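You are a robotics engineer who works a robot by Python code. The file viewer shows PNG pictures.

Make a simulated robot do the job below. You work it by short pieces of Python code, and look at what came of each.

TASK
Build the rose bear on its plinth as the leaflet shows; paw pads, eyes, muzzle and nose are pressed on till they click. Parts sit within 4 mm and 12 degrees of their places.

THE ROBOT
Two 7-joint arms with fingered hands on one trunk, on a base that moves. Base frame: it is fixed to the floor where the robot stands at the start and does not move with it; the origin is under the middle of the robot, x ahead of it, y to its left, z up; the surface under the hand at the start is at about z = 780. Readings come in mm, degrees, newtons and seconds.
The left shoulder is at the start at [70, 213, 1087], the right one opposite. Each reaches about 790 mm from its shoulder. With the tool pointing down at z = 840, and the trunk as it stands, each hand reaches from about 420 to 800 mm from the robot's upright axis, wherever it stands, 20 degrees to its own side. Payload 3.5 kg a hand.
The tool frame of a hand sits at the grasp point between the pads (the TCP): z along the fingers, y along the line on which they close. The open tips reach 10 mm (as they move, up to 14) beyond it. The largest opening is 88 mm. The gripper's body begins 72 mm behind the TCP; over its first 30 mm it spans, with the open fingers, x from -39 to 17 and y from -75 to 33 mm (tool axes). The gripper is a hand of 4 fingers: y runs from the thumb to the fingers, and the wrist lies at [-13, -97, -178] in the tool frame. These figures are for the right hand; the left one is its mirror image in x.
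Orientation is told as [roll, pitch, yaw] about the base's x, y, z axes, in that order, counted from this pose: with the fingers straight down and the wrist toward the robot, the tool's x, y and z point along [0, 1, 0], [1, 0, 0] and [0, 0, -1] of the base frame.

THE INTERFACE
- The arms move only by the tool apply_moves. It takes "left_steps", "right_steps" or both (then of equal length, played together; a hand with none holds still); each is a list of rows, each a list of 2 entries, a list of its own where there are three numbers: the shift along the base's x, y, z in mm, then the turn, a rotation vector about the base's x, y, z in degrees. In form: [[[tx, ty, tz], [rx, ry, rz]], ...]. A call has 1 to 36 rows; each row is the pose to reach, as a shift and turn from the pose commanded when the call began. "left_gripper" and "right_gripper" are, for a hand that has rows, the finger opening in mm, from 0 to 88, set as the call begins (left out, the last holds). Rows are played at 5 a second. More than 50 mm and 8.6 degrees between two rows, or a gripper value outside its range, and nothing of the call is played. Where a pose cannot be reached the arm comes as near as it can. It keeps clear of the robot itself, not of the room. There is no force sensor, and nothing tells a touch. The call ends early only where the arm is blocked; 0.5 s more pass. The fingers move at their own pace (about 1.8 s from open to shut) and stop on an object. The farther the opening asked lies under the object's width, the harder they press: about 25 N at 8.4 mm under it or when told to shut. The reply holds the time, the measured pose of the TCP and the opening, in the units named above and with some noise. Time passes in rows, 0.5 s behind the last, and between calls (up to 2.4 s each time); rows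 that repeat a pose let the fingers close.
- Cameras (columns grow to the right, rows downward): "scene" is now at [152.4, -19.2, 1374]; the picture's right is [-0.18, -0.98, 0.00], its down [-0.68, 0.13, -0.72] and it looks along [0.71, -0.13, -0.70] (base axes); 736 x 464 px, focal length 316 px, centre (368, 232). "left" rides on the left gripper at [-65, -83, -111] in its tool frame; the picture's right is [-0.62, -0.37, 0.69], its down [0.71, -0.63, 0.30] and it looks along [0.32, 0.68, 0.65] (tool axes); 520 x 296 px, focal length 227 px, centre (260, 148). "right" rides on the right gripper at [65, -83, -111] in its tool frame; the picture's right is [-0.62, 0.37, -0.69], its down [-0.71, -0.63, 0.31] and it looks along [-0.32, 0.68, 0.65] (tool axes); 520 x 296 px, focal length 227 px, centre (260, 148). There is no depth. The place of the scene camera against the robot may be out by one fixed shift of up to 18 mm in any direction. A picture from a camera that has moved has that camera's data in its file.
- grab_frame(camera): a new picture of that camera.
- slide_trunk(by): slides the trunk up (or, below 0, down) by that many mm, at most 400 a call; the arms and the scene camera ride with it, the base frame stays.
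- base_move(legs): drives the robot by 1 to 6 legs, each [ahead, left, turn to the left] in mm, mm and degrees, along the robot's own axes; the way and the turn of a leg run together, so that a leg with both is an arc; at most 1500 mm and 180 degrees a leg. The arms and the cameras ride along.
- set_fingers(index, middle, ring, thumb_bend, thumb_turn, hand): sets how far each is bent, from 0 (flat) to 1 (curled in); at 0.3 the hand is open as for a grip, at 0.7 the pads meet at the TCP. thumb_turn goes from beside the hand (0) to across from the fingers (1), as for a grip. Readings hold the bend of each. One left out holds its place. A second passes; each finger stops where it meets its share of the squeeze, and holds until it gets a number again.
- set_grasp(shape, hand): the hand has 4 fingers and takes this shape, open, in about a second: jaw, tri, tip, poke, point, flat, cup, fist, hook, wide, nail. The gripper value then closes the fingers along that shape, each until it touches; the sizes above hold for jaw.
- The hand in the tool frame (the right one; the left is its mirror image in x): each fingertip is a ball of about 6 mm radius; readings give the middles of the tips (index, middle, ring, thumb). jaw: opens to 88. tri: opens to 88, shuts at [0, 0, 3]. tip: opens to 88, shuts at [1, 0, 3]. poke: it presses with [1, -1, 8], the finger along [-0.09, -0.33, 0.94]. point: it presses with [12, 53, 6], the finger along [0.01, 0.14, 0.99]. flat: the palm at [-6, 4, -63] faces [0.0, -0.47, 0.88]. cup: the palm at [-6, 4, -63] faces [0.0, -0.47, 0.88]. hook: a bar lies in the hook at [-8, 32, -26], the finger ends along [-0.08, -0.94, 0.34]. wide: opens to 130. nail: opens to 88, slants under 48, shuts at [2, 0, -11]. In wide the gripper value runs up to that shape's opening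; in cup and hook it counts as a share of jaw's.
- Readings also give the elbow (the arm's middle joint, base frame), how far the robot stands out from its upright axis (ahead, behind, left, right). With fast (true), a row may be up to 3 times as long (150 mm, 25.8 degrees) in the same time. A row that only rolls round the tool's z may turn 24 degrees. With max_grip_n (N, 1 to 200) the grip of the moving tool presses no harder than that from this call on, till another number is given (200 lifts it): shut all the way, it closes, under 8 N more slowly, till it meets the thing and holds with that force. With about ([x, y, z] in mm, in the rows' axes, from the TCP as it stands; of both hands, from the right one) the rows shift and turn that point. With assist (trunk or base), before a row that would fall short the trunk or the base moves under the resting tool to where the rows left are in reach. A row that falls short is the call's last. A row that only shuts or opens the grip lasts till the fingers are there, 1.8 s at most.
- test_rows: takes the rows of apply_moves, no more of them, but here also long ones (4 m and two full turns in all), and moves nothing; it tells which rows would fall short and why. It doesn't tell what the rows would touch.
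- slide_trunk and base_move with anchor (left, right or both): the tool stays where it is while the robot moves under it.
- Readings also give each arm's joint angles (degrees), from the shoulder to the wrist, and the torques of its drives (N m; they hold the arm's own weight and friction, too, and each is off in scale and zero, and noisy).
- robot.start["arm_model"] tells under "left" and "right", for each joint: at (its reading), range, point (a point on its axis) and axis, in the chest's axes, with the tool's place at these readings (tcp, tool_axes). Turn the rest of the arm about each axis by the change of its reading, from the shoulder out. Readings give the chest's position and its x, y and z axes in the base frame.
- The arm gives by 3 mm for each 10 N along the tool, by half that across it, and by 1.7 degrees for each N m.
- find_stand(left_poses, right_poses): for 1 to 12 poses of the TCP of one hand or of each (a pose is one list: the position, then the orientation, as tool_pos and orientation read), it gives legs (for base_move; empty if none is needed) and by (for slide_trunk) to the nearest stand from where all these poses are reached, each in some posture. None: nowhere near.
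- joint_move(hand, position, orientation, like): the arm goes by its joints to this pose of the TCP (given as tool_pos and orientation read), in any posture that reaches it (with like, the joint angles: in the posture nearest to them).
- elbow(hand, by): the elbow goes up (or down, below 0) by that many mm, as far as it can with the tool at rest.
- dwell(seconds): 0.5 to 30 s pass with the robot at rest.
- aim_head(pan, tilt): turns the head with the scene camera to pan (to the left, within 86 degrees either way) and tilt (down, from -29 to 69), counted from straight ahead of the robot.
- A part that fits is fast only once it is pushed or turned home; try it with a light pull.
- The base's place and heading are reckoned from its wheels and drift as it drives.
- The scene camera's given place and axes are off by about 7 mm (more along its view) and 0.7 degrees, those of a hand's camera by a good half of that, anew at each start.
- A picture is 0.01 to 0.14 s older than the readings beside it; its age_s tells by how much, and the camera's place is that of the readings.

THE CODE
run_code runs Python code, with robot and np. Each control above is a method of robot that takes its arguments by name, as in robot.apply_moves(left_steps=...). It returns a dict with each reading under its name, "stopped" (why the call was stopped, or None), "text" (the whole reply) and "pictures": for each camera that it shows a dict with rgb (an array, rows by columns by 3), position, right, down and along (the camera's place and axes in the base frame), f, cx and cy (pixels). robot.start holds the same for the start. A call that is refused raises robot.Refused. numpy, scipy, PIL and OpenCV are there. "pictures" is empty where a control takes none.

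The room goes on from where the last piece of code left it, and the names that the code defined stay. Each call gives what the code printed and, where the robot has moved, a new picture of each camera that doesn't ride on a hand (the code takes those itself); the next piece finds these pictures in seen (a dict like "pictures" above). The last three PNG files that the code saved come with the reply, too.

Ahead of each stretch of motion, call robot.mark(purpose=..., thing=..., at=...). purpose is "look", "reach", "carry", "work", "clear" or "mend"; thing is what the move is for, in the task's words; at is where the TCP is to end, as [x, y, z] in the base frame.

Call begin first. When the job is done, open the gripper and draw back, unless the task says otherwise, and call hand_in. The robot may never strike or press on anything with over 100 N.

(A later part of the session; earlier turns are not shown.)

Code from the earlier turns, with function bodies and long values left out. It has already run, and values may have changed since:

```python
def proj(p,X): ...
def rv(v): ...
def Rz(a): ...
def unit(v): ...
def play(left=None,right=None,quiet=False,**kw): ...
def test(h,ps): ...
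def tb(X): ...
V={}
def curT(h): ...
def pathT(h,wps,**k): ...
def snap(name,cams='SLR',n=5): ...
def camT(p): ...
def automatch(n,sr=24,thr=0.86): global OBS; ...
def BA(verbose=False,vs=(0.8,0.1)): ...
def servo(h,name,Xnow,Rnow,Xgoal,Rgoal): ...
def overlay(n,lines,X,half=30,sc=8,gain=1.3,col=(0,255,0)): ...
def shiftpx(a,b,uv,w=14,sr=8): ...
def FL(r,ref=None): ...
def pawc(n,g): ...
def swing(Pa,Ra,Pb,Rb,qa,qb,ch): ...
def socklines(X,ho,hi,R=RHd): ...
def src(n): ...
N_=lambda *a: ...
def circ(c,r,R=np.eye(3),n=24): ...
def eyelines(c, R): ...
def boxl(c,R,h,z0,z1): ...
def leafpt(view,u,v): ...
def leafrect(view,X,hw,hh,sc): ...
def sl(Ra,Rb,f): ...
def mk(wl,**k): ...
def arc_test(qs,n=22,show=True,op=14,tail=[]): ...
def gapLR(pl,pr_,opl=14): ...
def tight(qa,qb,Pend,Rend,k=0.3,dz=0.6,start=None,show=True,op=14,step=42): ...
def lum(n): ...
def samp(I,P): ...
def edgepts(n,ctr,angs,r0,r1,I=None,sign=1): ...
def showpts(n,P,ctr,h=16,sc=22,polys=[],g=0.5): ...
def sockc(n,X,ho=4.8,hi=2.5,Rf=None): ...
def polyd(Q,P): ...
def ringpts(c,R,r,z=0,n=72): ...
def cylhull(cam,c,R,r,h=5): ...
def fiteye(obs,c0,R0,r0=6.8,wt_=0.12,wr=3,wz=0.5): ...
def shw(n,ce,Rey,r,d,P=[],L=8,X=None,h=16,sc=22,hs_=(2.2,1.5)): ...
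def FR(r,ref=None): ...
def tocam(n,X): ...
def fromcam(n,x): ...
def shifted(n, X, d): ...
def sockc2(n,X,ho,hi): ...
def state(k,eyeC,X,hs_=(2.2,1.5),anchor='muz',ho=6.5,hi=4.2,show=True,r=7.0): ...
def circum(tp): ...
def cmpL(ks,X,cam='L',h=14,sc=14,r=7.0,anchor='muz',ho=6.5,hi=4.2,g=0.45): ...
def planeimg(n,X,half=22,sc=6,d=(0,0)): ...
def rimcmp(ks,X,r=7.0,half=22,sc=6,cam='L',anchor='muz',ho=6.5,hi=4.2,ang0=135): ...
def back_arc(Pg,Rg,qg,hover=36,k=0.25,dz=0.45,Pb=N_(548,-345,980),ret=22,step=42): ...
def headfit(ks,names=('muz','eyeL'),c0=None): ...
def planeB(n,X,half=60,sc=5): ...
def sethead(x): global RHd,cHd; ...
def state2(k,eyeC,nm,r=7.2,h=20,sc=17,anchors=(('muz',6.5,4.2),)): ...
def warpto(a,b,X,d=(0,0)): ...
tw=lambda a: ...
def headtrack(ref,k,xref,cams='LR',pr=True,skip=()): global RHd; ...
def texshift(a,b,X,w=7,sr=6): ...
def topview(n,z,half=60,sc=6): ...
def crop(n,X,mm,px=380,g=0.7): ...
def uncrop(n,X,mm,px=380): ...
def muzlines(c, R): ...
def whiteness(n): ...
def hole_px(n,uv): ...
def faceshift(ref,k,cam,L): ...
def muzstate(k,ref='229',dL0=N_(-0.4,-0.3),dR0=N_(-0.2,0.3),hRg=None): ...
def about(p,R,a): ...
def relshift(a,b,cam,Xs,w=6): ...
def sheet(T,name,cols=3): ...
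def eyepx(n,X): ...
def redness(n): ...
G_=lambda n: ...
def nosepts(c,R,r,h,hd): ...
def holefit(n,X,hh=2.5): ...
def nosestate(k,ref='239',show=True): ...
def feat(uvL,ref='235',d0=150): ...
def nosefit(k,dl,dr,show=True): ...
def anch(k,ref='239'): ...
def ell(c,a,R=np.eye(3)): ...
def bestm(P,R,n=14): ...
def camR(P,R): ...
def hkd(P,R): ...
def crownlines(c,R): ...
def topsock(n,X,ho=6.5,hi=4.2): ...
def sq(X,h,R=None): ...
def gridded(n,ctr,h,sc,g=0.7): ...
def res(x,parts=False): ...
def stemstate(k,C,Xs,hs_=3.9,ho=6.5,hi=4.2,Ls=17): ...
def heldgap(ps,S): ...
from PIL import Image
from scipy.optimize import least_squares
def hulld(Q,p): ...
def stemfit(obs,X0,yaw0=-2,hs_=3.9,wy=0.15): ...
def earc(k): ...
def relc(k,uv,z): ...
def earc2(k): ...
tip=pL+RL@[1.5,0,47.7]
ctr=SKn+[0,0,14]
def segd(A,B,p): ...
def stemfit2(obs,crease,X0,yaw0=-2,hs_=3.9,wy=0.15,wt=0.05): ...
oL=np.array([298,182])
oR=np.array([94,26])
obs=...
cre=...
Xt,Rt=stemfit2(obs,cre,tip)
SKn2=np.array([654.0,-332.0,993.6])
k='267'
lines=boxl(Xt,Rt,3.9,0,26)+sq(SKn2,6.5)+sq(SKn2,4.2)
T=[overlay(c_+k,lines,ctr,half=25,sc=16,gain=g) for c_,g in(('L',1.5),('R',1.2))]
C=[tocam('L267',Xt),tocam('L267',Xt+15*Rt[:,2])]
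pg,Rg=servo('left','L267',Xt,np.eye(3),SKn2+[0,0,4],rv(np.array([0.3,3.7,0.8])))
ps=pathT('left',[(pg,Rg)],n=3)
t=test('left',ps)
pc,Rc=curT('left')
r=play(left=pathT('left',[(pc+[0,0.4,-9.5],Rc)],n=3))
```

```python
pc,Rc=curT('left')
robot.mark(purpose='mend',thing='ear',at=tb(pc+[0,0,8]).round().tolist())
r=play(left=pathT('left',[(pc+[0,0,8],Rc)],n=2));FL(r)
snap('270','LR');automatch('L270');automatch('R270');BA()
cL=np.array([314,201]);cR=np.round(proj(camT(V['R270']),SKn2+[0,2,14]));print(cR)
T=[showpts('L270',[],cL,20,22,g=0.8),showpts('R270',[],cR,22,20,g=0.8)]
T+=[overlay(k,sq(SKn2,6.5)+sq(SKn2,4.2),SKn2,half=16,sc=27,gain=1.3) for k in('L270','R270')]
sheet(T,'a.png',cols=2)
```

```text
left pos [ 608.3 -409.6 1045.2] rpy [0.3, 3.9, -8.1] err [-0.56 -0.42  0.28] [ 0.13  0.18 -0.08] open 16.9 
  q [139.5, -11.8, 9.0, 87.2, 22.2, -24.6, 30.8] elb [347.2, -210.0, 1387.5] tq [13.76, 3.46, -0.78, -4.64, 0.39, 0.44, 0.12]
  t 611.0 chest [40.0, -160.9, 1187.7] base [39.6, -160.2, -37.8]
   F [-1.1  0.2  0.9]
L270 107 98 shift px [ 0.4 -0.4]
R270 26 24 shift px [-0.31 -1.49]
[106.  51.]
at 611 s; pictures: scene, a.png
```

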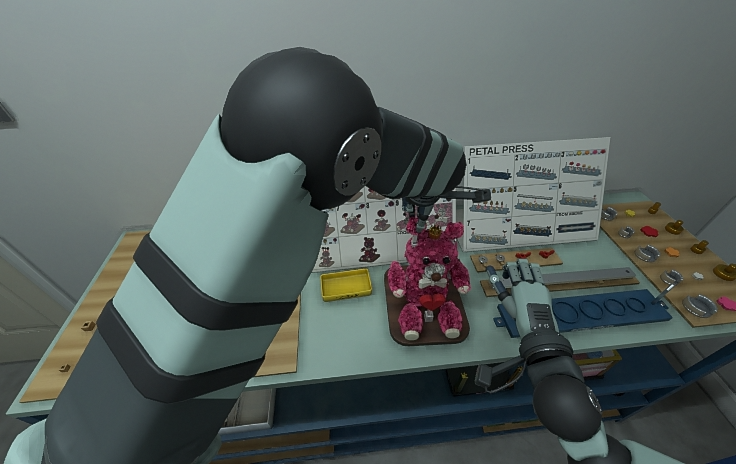

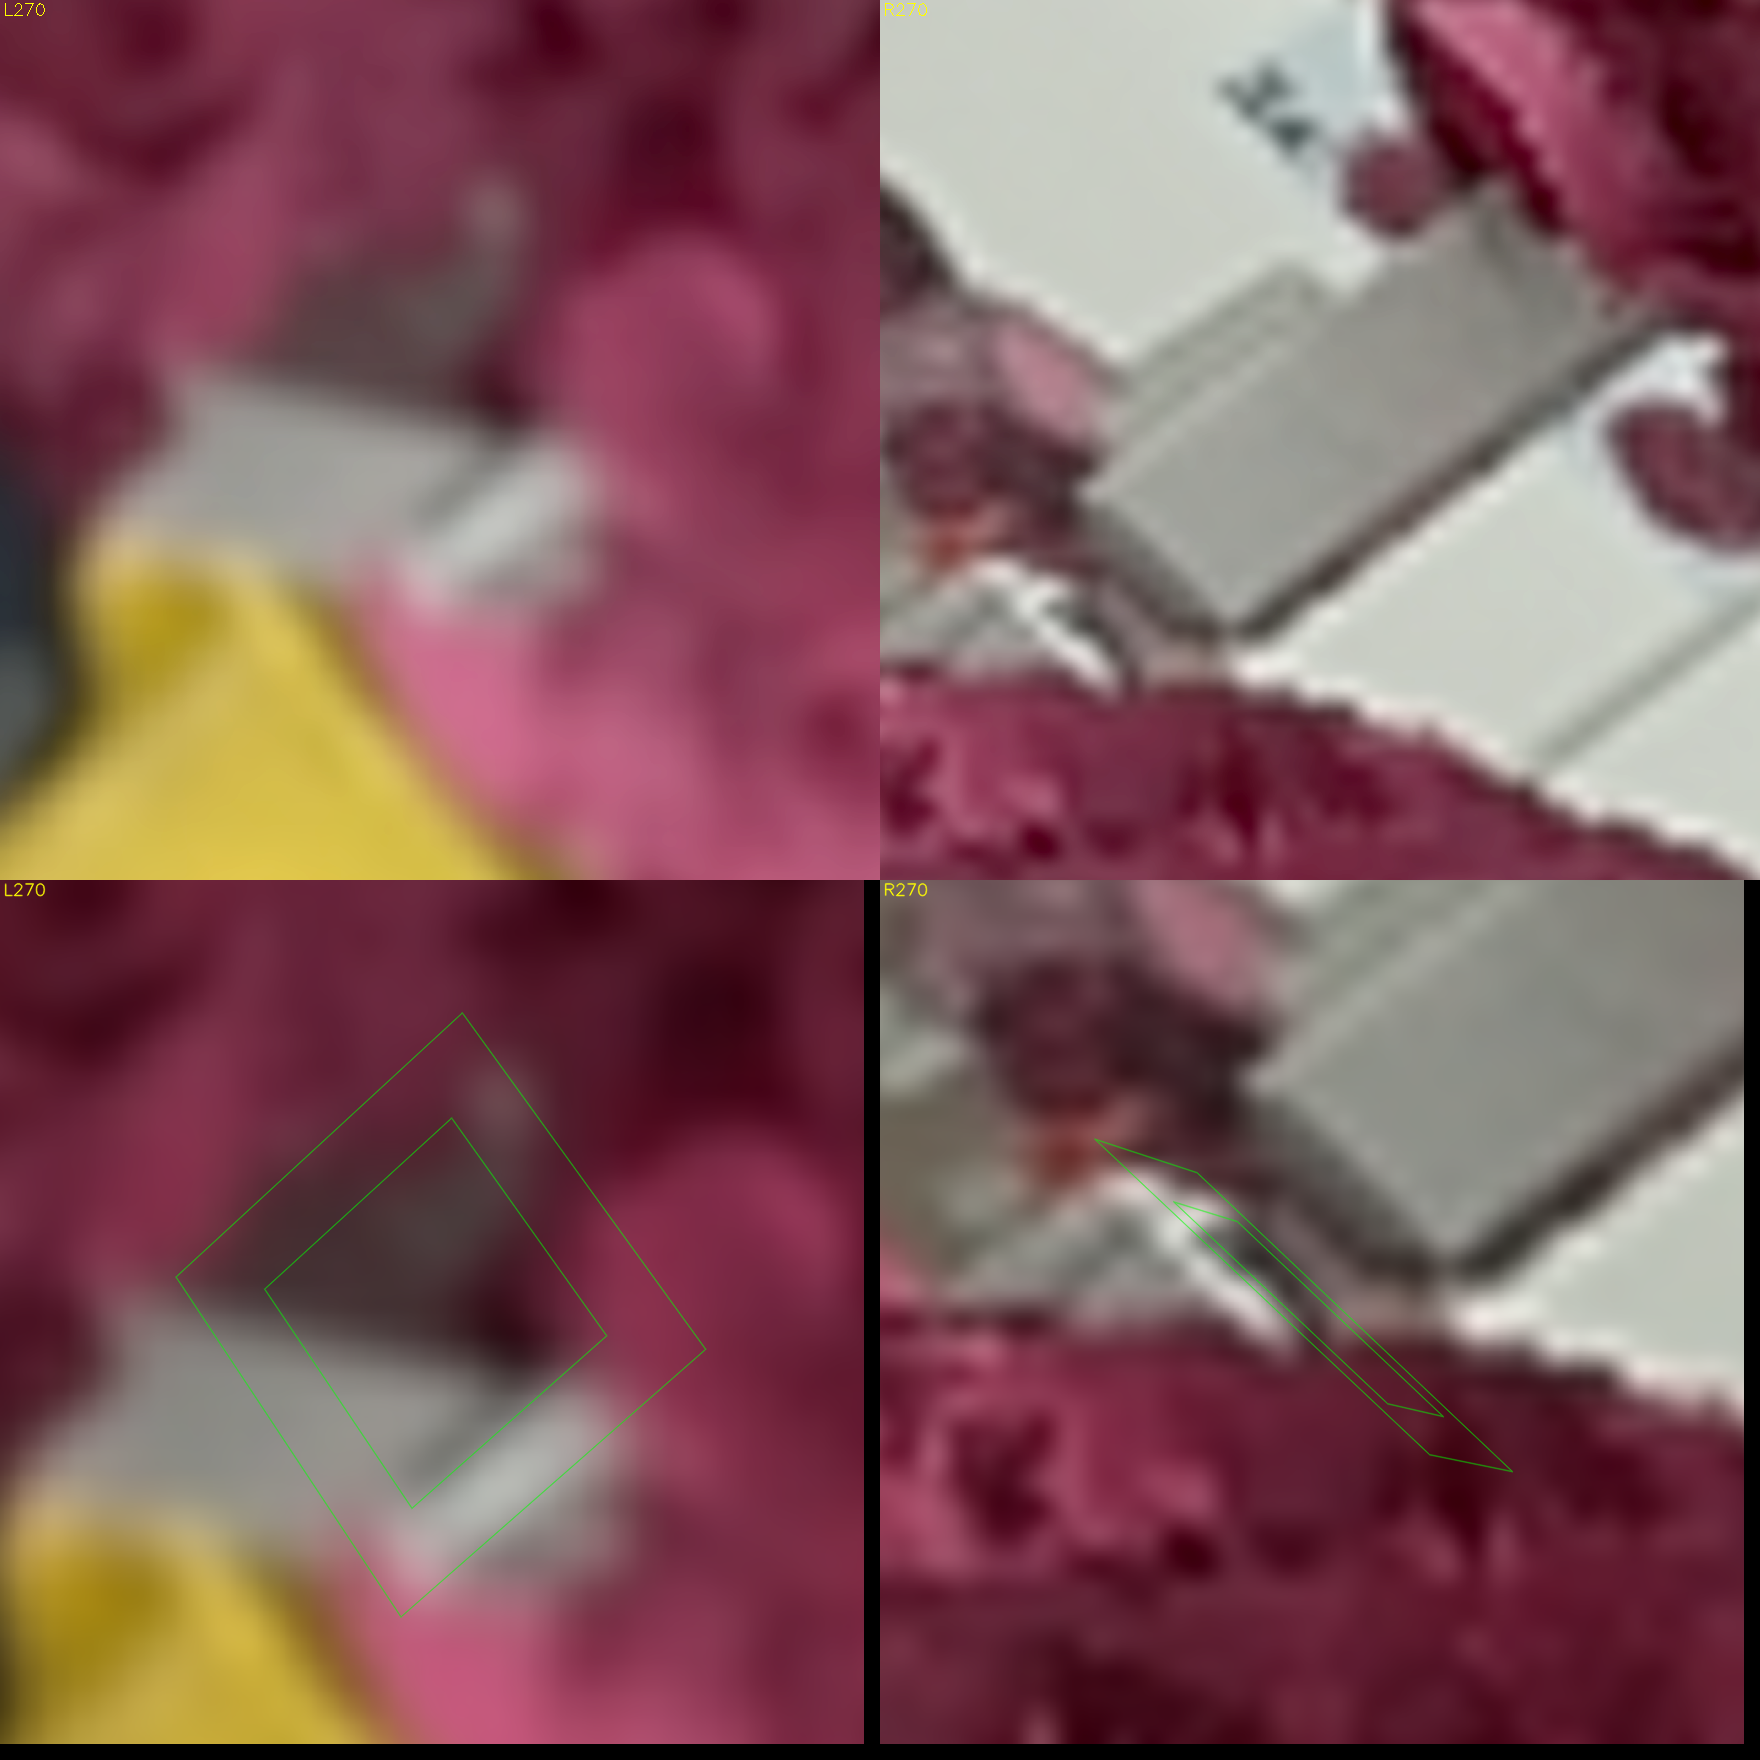

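```python
oL=np.array([294,181]);oR=np.array([84,29])
obs={'L270':[oL+np.array(p)/22 for p in[(140,530),(230,555),(310,578),(400,525),(455,472)]],
     'R270':[oR+np.array(p)/20 for p in[(225,468),(320,395),(465,295),(560,225),(395,632),(570,500),(760,355),(215,520),(310,608)]]}
cre={'L270':[oL+np.array(p)/22 for p in[(210,378),(330,400),(460,428)]],'R270':[oR+np.array(p)/20 for p in[(370,605),(520,497),(720,345)]]}
X0=fromcam('L270',C[0])
Xt,Rt=stemfit2(obs,cre,X0);print(X0,Xt-SKn2,Rt[:,2])
k='270'
lines=boxl(Xt,Rt,3.9,0,26)+sq(SKn2,6.5)+sq(SKn2,4.2)
T=[overlay(c_+k,lines,SKn2+[0,0,8],half=21,sc=21,gain=g) for c_,g in(('L',1.5),('R',1.2))]
cc=np.round(proj(camT(V['R270']),SKn2+[0,3,0]))
T2=[showpts('R'+k,[],cc,10,22,g=0.9) for k in('263','267','268','269')]
print(cc)
A=np.hstack(T);B=np.hstack(T2);B=np.pad(B,((0,0),(0,A.shape[1]-B.shape[1]),(0,0)))
Image.fromarray(np.vstack([A,B])).save('a.png')
```

```text
fit [ 653.08 -330.12  997.92    1.58    1.12   -1.61] res [ 0.22 -0.09 -0.39 -0.06  0.09  0.03 -0.09  0.19  0.19 -0.1  -0.05  0.07 -0.13  0.12 -0.21  0.13  0.31 -0.2  -0.04 -0.15  0.08  0.06  0.06]
[ 654.04 -331.69  997.34] [-0.92  1.88  4.32] [ 0.02 -0.03  1.  ]
[94. 60.]
at 611 s; pictures: a.png
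```

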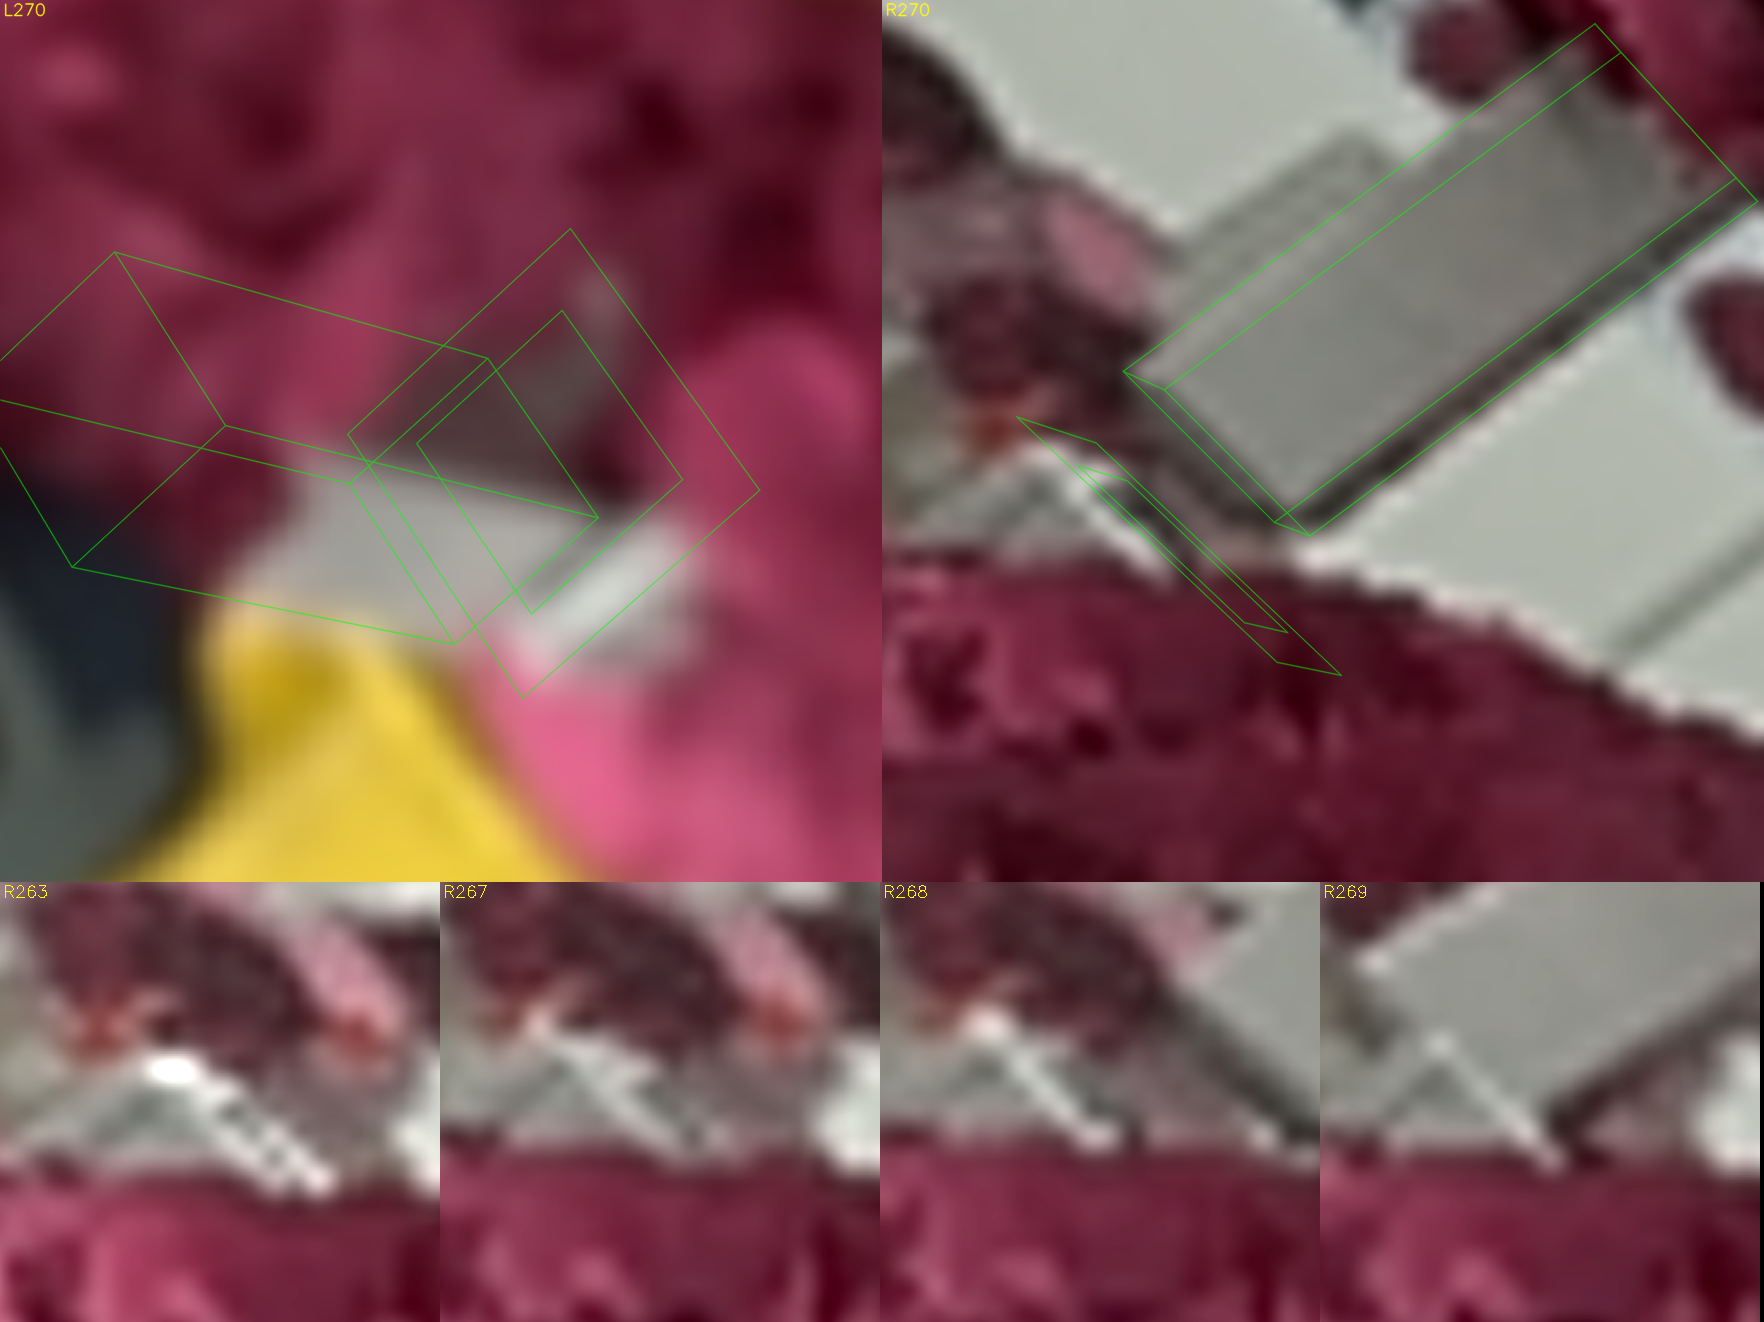

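```python
print(camT(V['R270'])['position'],camT(V['L270'])['position'])
for k in('267','268','269','270'): print(k,camT(V['R'+k])['position'].round(2),proj(camT(V['R'+k]),SKn2).round(2))
cc=np.round(proj(camT(V['R270']),SKn2+[0,0,22]))
T=[showpts('R'+k,[],cc,52,6,g=0.8) for k in('268','269','270')]+[showpts('L'+k,[],np.array([305,190]),52,6,g=0.7) for k in('268','269','270')]
sheet(T,'a.png',cols=3)
```

```text
[ 373.55 -370.85 1027.99] [ 578.21 -396.35 1165.76]
267 [ 373.35 -370.84 1027.9 ] [96.74 62.19]
268 [ 373.69 -371.04 1027.84] [96.43 61.92]
269 [ 373.36 -370.79 1027.9 ] [96.71 62.22]
270 [ 373.55 -370.85 1027.99] [96.51 62.18]
at 611 s; pictures: a.png
```

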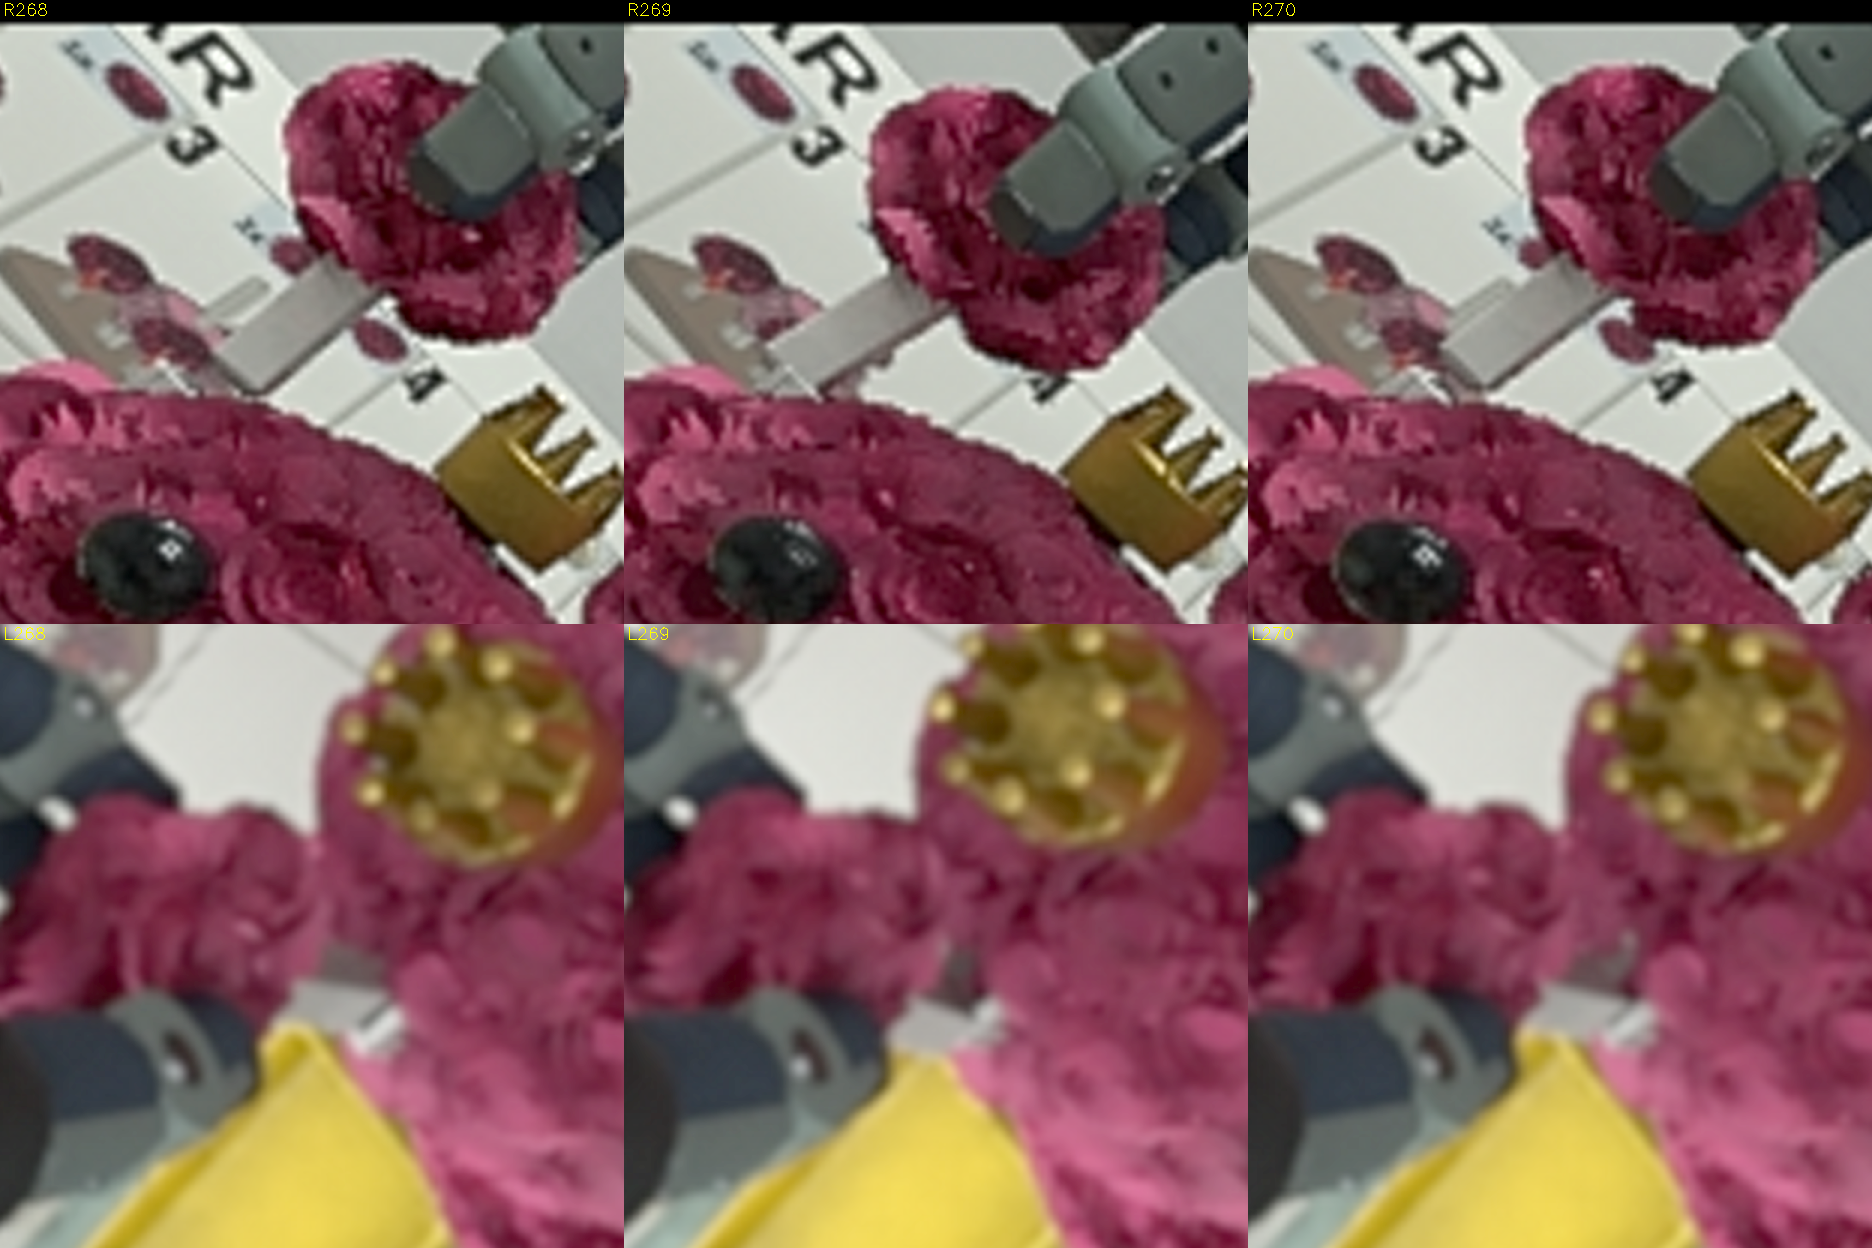

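```python
def headshift(a,b,Xs,w=9):
    out=[]
    for X in Xs:
        X=np.array(X,float);ua=proj(camT(V[a]),X);ub=proj(camT(V[b]),X)
        d,q=shiftpx(a,b,ua,w=w,sr=14)
        if d is None: print(X,None);continue
        e=d-(ub-ua);dX=shifted(b,X,e)-X;print(a,b,X,'px',e.round(2),'mm',dX.round(2),q)
feat=[(652,-372,1022),(612,-350,975),(610,-394,975),(651,-412,1022),(635,-350,1000),(596,-372,950)]
headshift('R268','R270',feat);print()
headshift('R268','R269',feat);print()
headshift('L268','L270',feat+[(648,-345,1003),(640,-333,990)]);print()
headshift('L267','L270',feat+[(648,-345,1003),(640,-333,990)])
```

```text
R268 R270 [ 652. -372. 1022.] px [0.52 0.44] mm [-0.36 -0.62  0.08] 0.85
R268 R270 [ 612. -350.  975.] px [0.94 0.8 ] mm [-0.51 -0.9   0.11] 0.83
R268 R270 [ 610. -394.  975.] px [0.95 0.79] mm [-0.57 -0.99  0.14] 0.82
R268 R270 [ 651. -412. 1022.] px [0.75 0.66] mm [-0.56 -0.99  0.1 ] 0.65
R268 R270 [ 635. -350. 1000.] px [0.88 0.64] mm [-0.51 -0.87  0.19] 0.94
R268 R270 [ 596. -372.  950.] px [0.99 0.84] mm [-0.52 -0.91  0.12] 0.89

R268 R269 [ 652. -372. 1022.] px [ 0.21 -0.19] mm [-0.03  0.01  0.3 ] 0.89
R268 R269 [ 612. -350.  975.] px [0.71 0.59] mm [-0.38 -0.67  0.09] 0.76
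R268 R269 [ 610. -394.  975.] px [ 0.86 -0.06] mm [-0.31 -0.41  0.62] 0.7
R268 R269 [ 651. -412. 1022.] px [ 0.56 -0.27] mm [-0.17 -0.15  0.67] 0.7
R268 R269 [ 635. -350. 1000.] px [-0.05 -0.21] mm [0.07 0.16 0.1 ] 0.91
R268 R269 [ 596. -372.  950.] px [1.39 0.67] mm [-0.61 -1.01  0.44] 0.82

L268 L270 [ 652. -372. 1022.] px [ 0.72 -0.57] mm [ 0.04 -0.58 -0.23] 0.94
L268 L270 [ 612. -350.  975.] px [ 1.14 -0.44] mm [-0.15 -0.75 -0.49] 0.92
L268 L270 [ 610. -394.  975.] px [ 0.87 -0.64] mm [ 0.02 -0.67 -0.29] 0.93
L268 L270 [ 651. -412. 1022.] px [-0.11 -0.31] mm [ 0.15 -0.1   0.09] 0.95
L268 L270 [ 635. -350. 1000.] px [ 0.85 -0.02] mm [-0.26 -0.39 -0.42] 0.82
L268 L270 [ 596. -372.  950.] px [ 1.03 -0.93] mm [ 0.11 -0.97 -0.34] 0.96
L268 L270 [ 648. -345. 1003.] px [0.87 0.48] mm [-0.52 -0.13 -0.54] 0.57
L268 L270 [ 640. -333.  990.] px [ 1.02 -0.13] mm [-0.28 -0.57 -0.53] 0.93

L267 L270 [ 652. -372. 1022.] px [0.55 0.28] mm [-0.28 -0.08 -0.3 ] 0.83
L267 L270 [ 612. -350.  975.] px [ 0.88 -0.07] mm [-0.25 -0.44 -0.43] 0.93
L267 L270 [ 610. -394.  975.] px [ 0.57 -0.69] mm [ 0.13 -0.58 -0.14] 0.88
L267 L270 [ 651. -412. 1022.] px [0.48 0.59] mm [-0.36  0.09 -0.3 ] 0.93
L267 L270 [ 635. -350. 1000.] px [ 0.5  -0.49] mm [ 0.07 -0.48 -0.16] 0.87
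L267 L270 [ 596. -372.  950.] px [ 1.11 -0.68] mm [-0.03 -0.87 -0.43] 0.93
L267 L270 [ 648. -345. 1003.] px [ 0.72 -1.15] mm [ 0.32 -0.98 -0.15] 0.77
L267 L270 [ 640. -333.  990.] px [ 0.38 -0.25] mm [ 0.   -0.33 -0.15] 0.91
at 611 s; pictures: none, as the robot has not moved
```

```python
C=[tocam('L270',Xt),tocam('L270',Xt+15*Rt[:,2])]
SKn3=np.array([654.3,-332.6,993.5])
pg,Rg=servo('left','L270',Xt,np.eye(3),SKn3+[0.2,0,6],rv(np.array([-1.5,-0.8,-0.5])))
print(pg,curT('left')[0])
robot.mark(purpose='mend',thing='ear',at=tb(pg+[0,0,-21]).round().tolist())
r=play(left=pathT('left',[(pg,Rg)],n=2))
tqL0=np.array(r['left_joint torques'])
snap('271','LR');automatch('L271');automatch('R271');BA()
E=stemstate('271',C,SKn3)
print('in hand',shiftpx('L270','L271',(296,188),w=8))
```

```text
[ 656.26 -335.35 1046.62] [ 655.54 -334.11 1044.92]
left pos [ 608.9 -412.  1047.1] rpy [-1.1, 3.0, -8.7] err [-0.53 -1.5   0.48] [ 0.2  0.1 -0.1] open 16.9 
  q [139.9, -11.2, 9.4, 88.3, 21.7, -22.5, 31.2] elb [349.9, -209.6, 1392.6] tq [13.13, 2.59, -0.85, -5.23, 0.5, 0.32, 0.12]
  t 612.5 chest [40.0, -160.7, 1187.7] base [39.6, -160.2, -37.8]
L271 105 94 shift px [0.07 0.41]
R271 28 25 shift px [-0.28 -1.42]
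tip-sock [-0.11 -0.92  5.03] axis [ 0.01 -0.    1.  ]
in hand (array([0.01, 0.01], dtype=float32), 0.99)
at 613 s; pictures: scene, a.png
```

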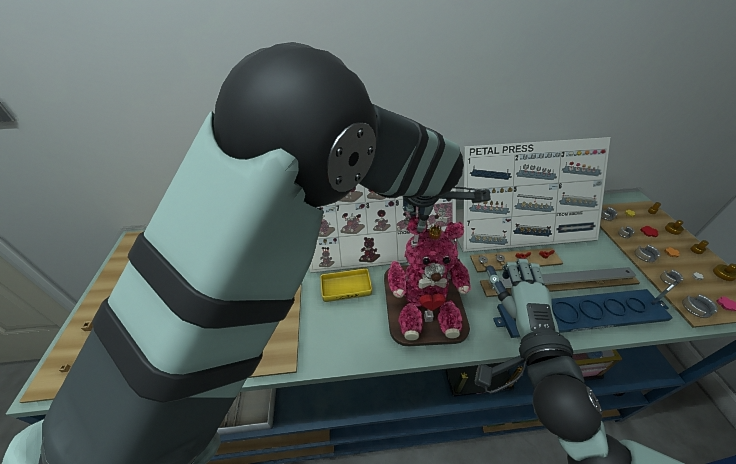

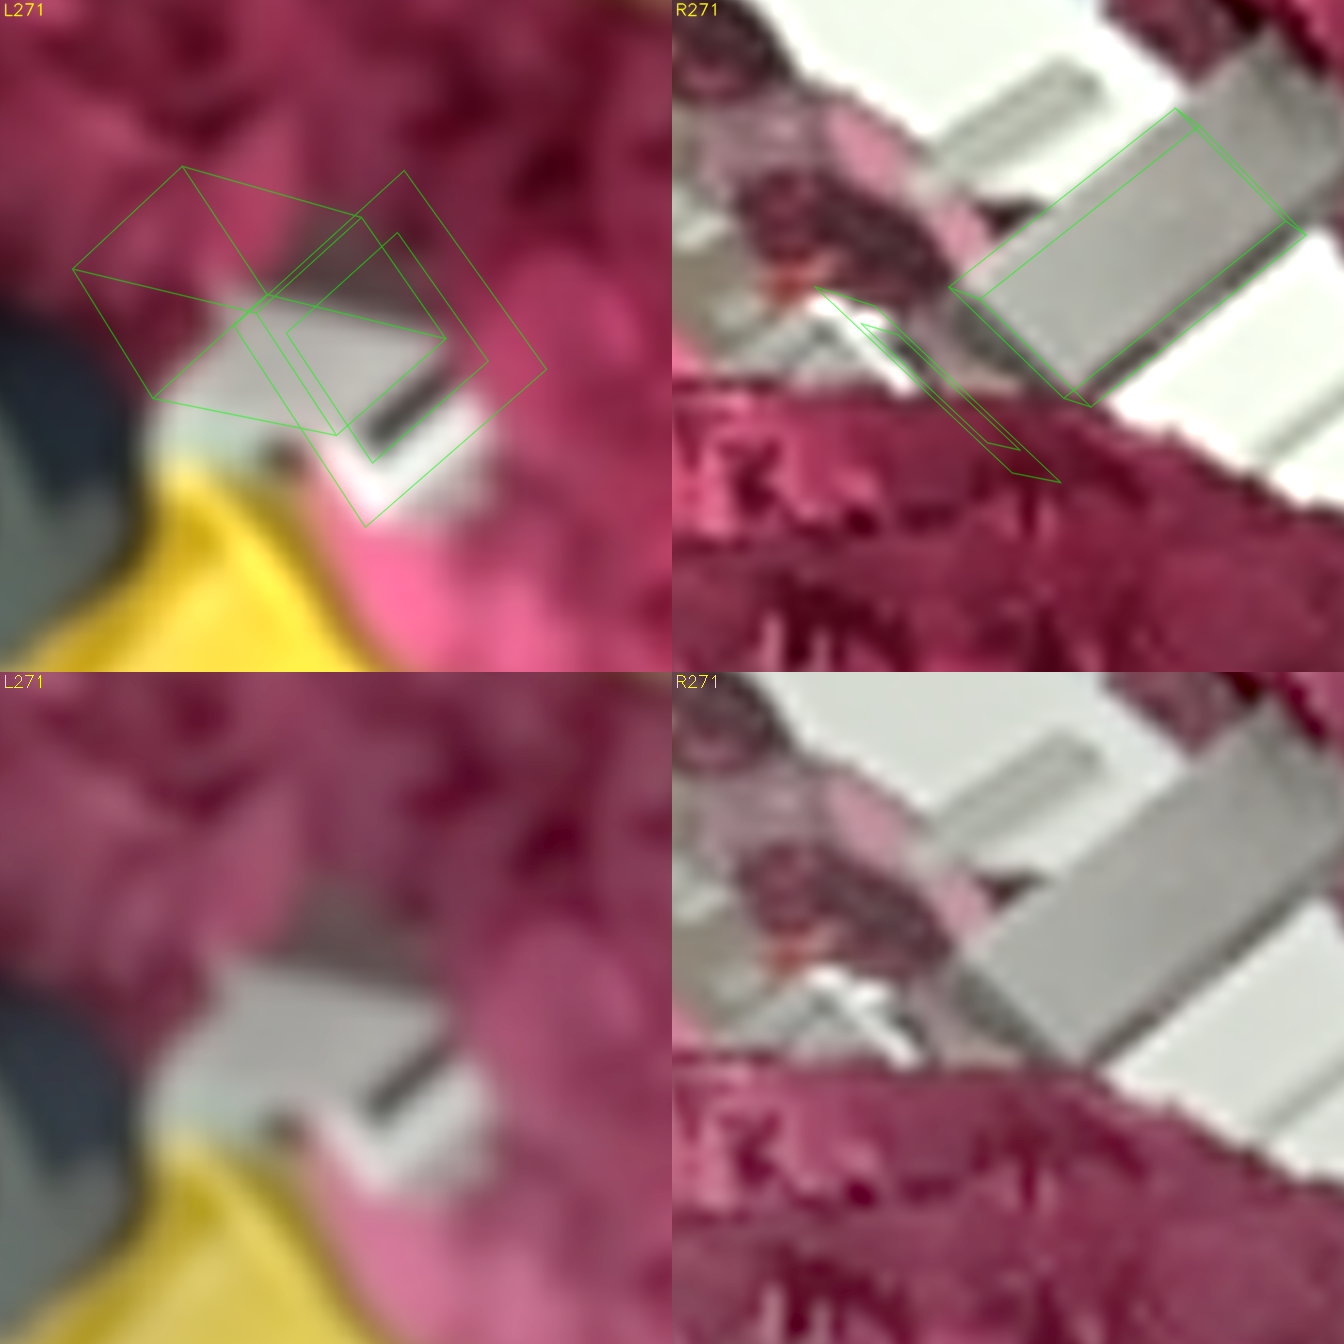

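```python
pc,Rc=curT('left')
r=play(left=pathT('left',[(pc+[0.4,0.1,-3.5],Rc)],n=2));FL(r)
snap('272','LR');automatch('L272');automatch('R272');BA()
E=stemstate('272',C,SKn3)
print('in hand',shiftpx('L271','L272',(296,188),w=8))
```

```text
left pos [ 610.  -410.8 1042.7] rpy [-1.1, 3.0, -8.7] err [ 0.16 -0.35 -0.42] [ 0.2  0.1 -0.1] open 16.9 
  q [139.5, -11.1, 9.3, 88.3, 21.7, -22.1, 31.3] elb [350.8, -207.9, 1391.5] tq [13.49, 2.38, -0.86, -4.88, 0.43, 0.43, 0.11]
  t 613.4 chest [40.1, -160.8, 1187.7] base [39.6, -160.2, -37.8]
   F [-1.2  0.6  0.9]
L272 106 100 shift px [ 1.03 -0.44]
R272 26 23 shift px [-0.3  -1.47]
tip-sock [ 0.68 -0.48  1.39] axis [ 0.01 -0.    1.  ]
in hand (array([ 0.05, -0.01], dtype=float32), 0.98)
at 613 s; pictures: scene, a.png
```

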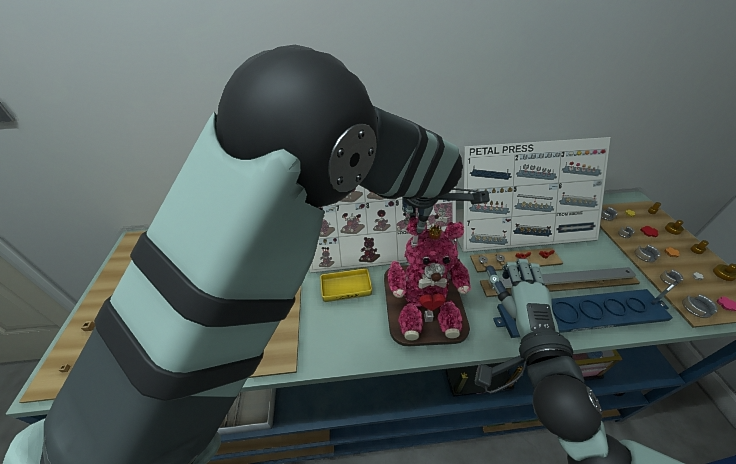

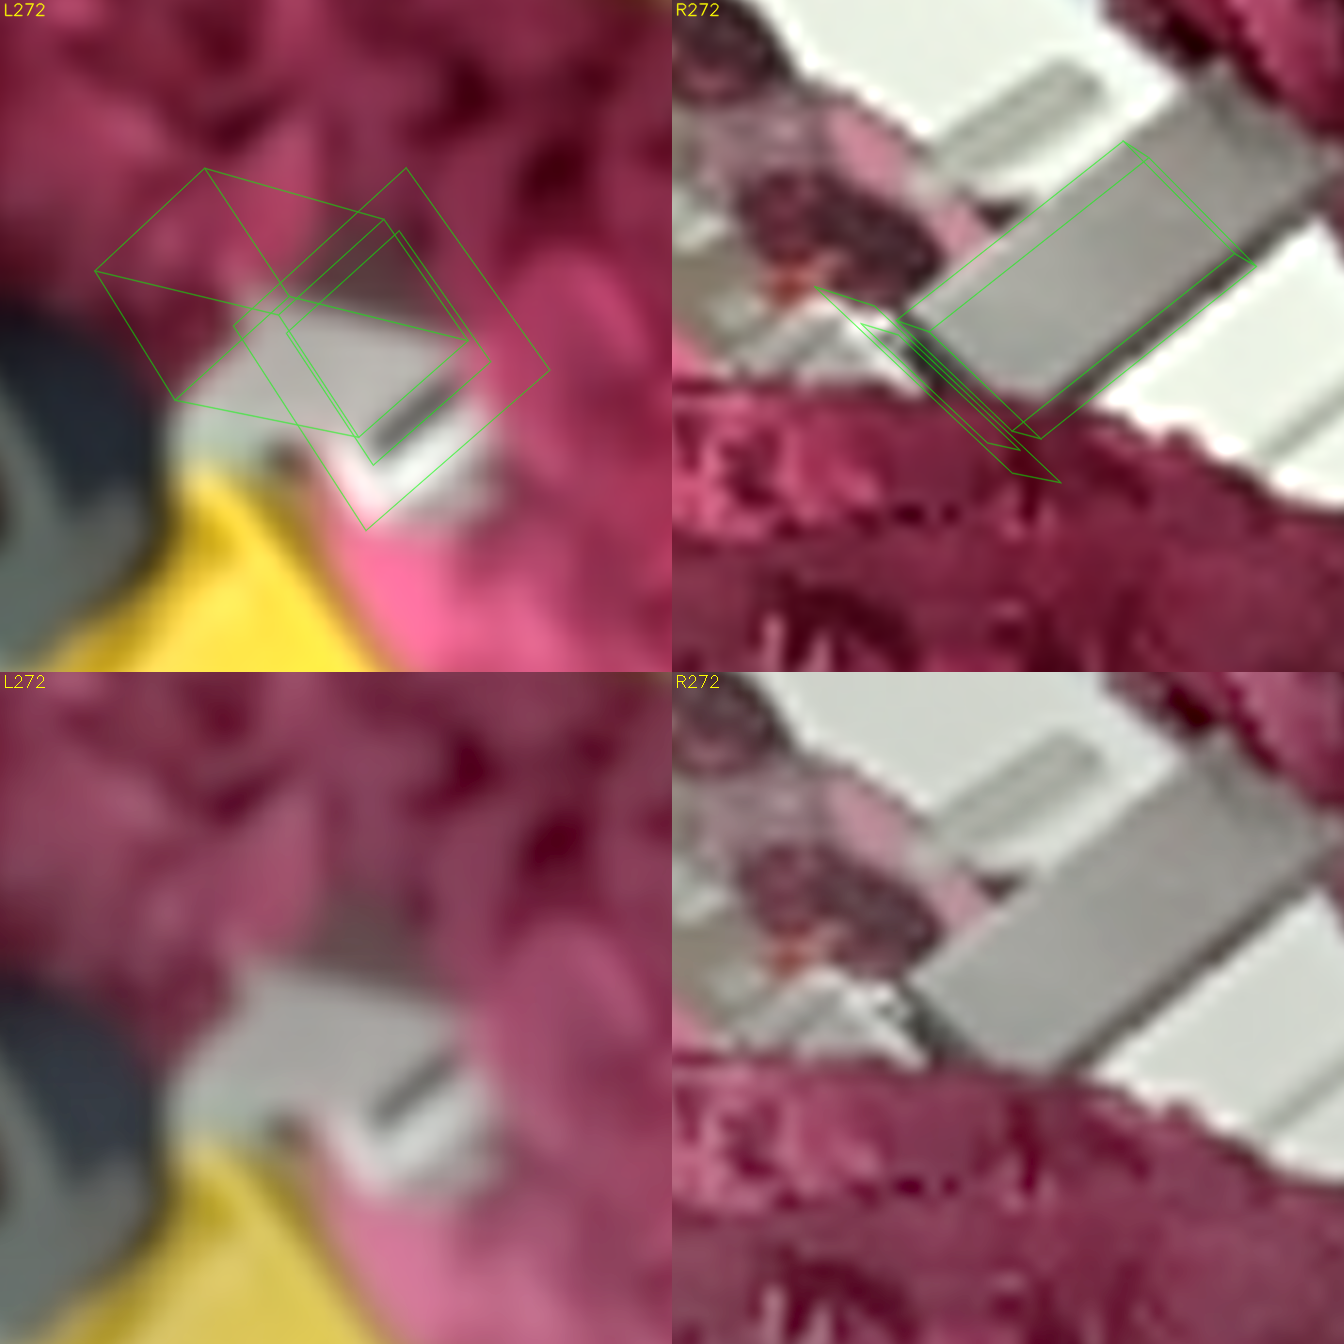

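```python
pc,Rc=curT('left')
r=play(left=pathT('left',[(pc+[-0.2,0.1,-4],Rc)],n=3));FL(r)
snap('273','LR');automatch('L273');automatch('R273');BA()
E=stemstate('273',C,SKn3)
print('in hand',shiftpx('L271','L273',(296,188),w=8))
```

```text
left pos [ 609.1 -410.  1038.7] rpy [-1.1, 3.0, -8.7] err [-0.55  0.33 -0.42] [ 0.2  0.1 -0.1] open 16.7 
  q [139.1, -11.1, 9.3, 88.6, 21.7, -21.5, 31.5] elb [353.7, -209.5, 1388.3] tq [13.7, 3.2, -0.87, -4.93, 0.42, 0.27, 0.09]
  t 614.5 chest [40.0, -160.8, 1187.7] base [39.6, -160.2, -37.8]
   F [-1.3  1.2  1.5]
L273 108 102 shift px [ 0.09 -0.1 ]
R273 23 21 shift px [-0.26 -1.35]
tip-sock [ 0.32 -0.3  -2.24] axis [ 0.01 -0.    1.  ]
in hand (array([-0.72,  1.14], dtype=float32), 0.79)
at 614 s; pictures: scene, a.png
```

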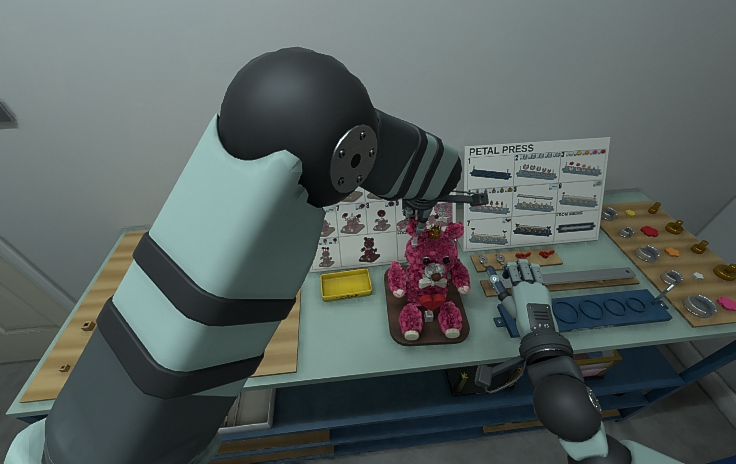

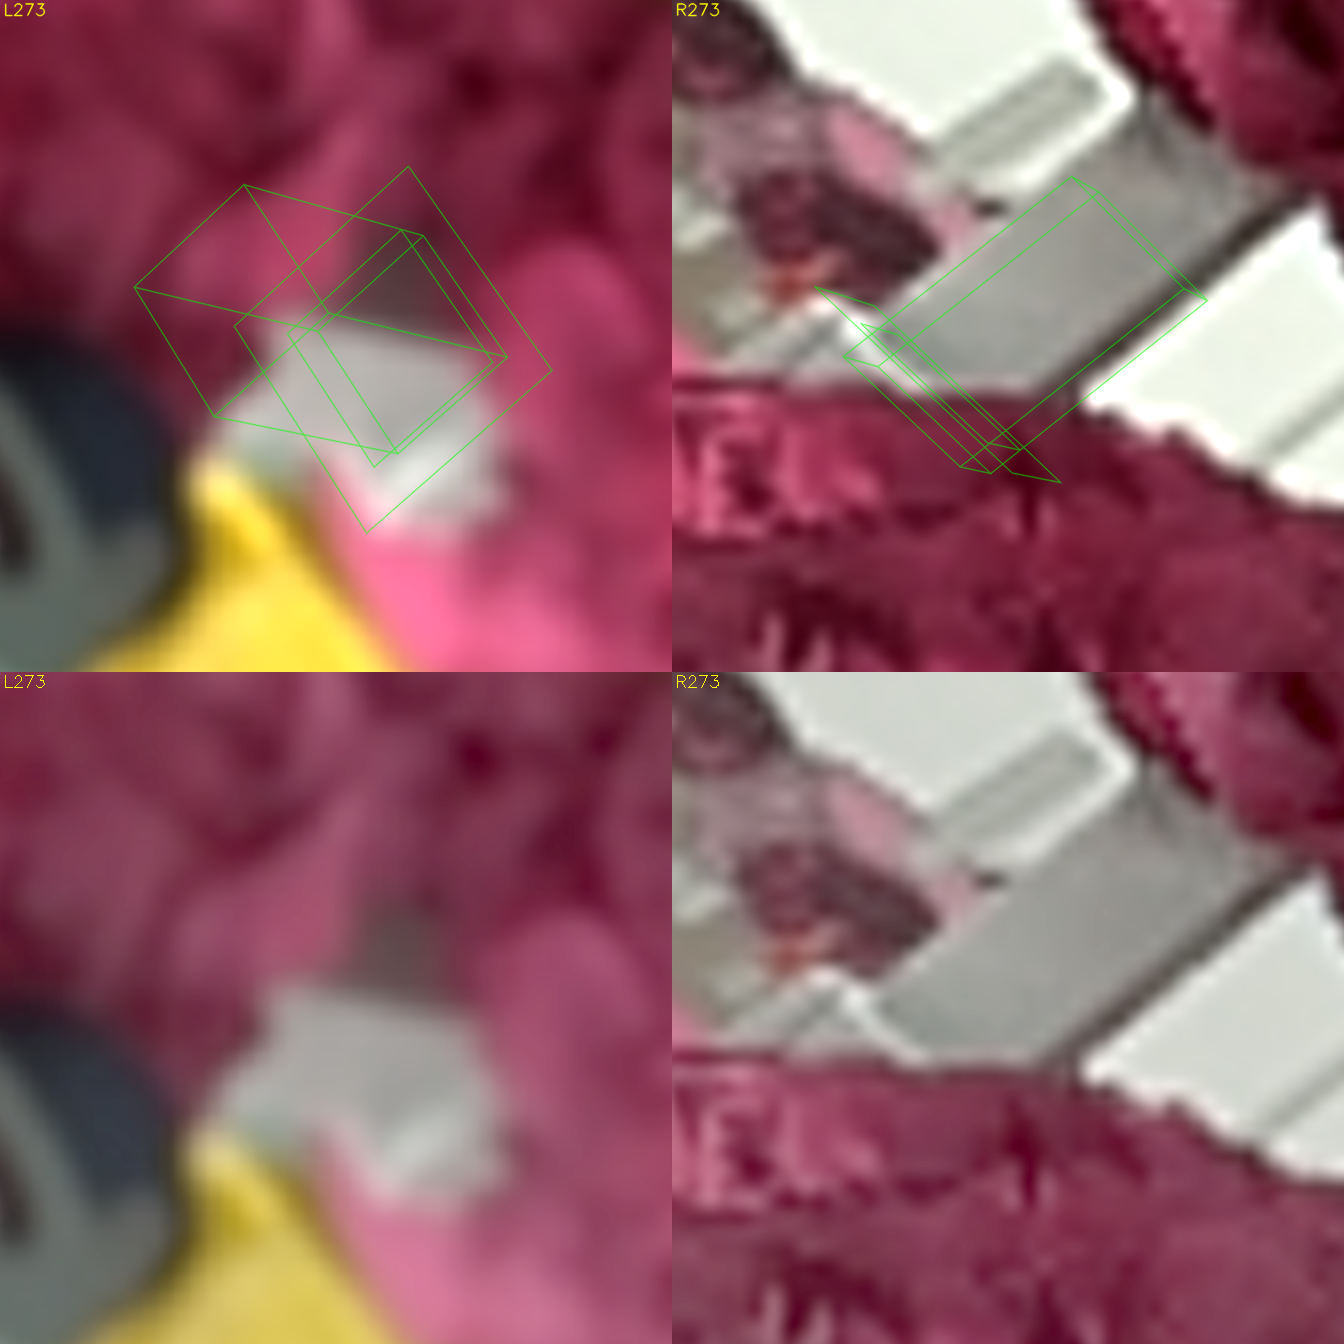

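```python
pc,Rc=curT('left')
robot.mark(purpose='carry',thing='ear',at=tb(pc+[0,0.5,-14]).round().tolist())
r=play(left=pathT('left',[(pc+[-0.2,0.5,-6],Rc)],n=3));FL(r)
snap('274','LR');automatch('L274');automatch('R274');BA()
E=stemstate('274',C,SKn3)
print('in hand',shiftpx('L271','L274',(296,188),w=8))
```

```text
left pos [ 610.  -410.4 1033.7] rpy [-1.1, 3.0, -8.7] err [ 0.49 -0.59  0.58] [ 0.2  0.1 -0.1] open 16.7 
  q [138.6, -11.1, 9.3, 88.8, 21.7, -20.7, 31.7] elb [353.9, -213.8, 1387.7] tq [13.54, 3.45, -1.03, -4.43, 0.34, 0.42, 0.09]
  t 615.4 chest [40.1, -160.8, 1187.7] base [39.6, -160.2, -37.8]
   F [-1.5  1.9  1.2]
L274 104 100 shift px [-0.44 -0.16]
R274 22 21 shift px [-0.29 -1.36]
tip-sock [ 0.26  0.58 -7.56] axis [ 0.01 -0.    1.  ]
in hand (array([-0.09,  0.41], dtype=float32), 0.81)
at 615 s; pictures: scene, a.png
```

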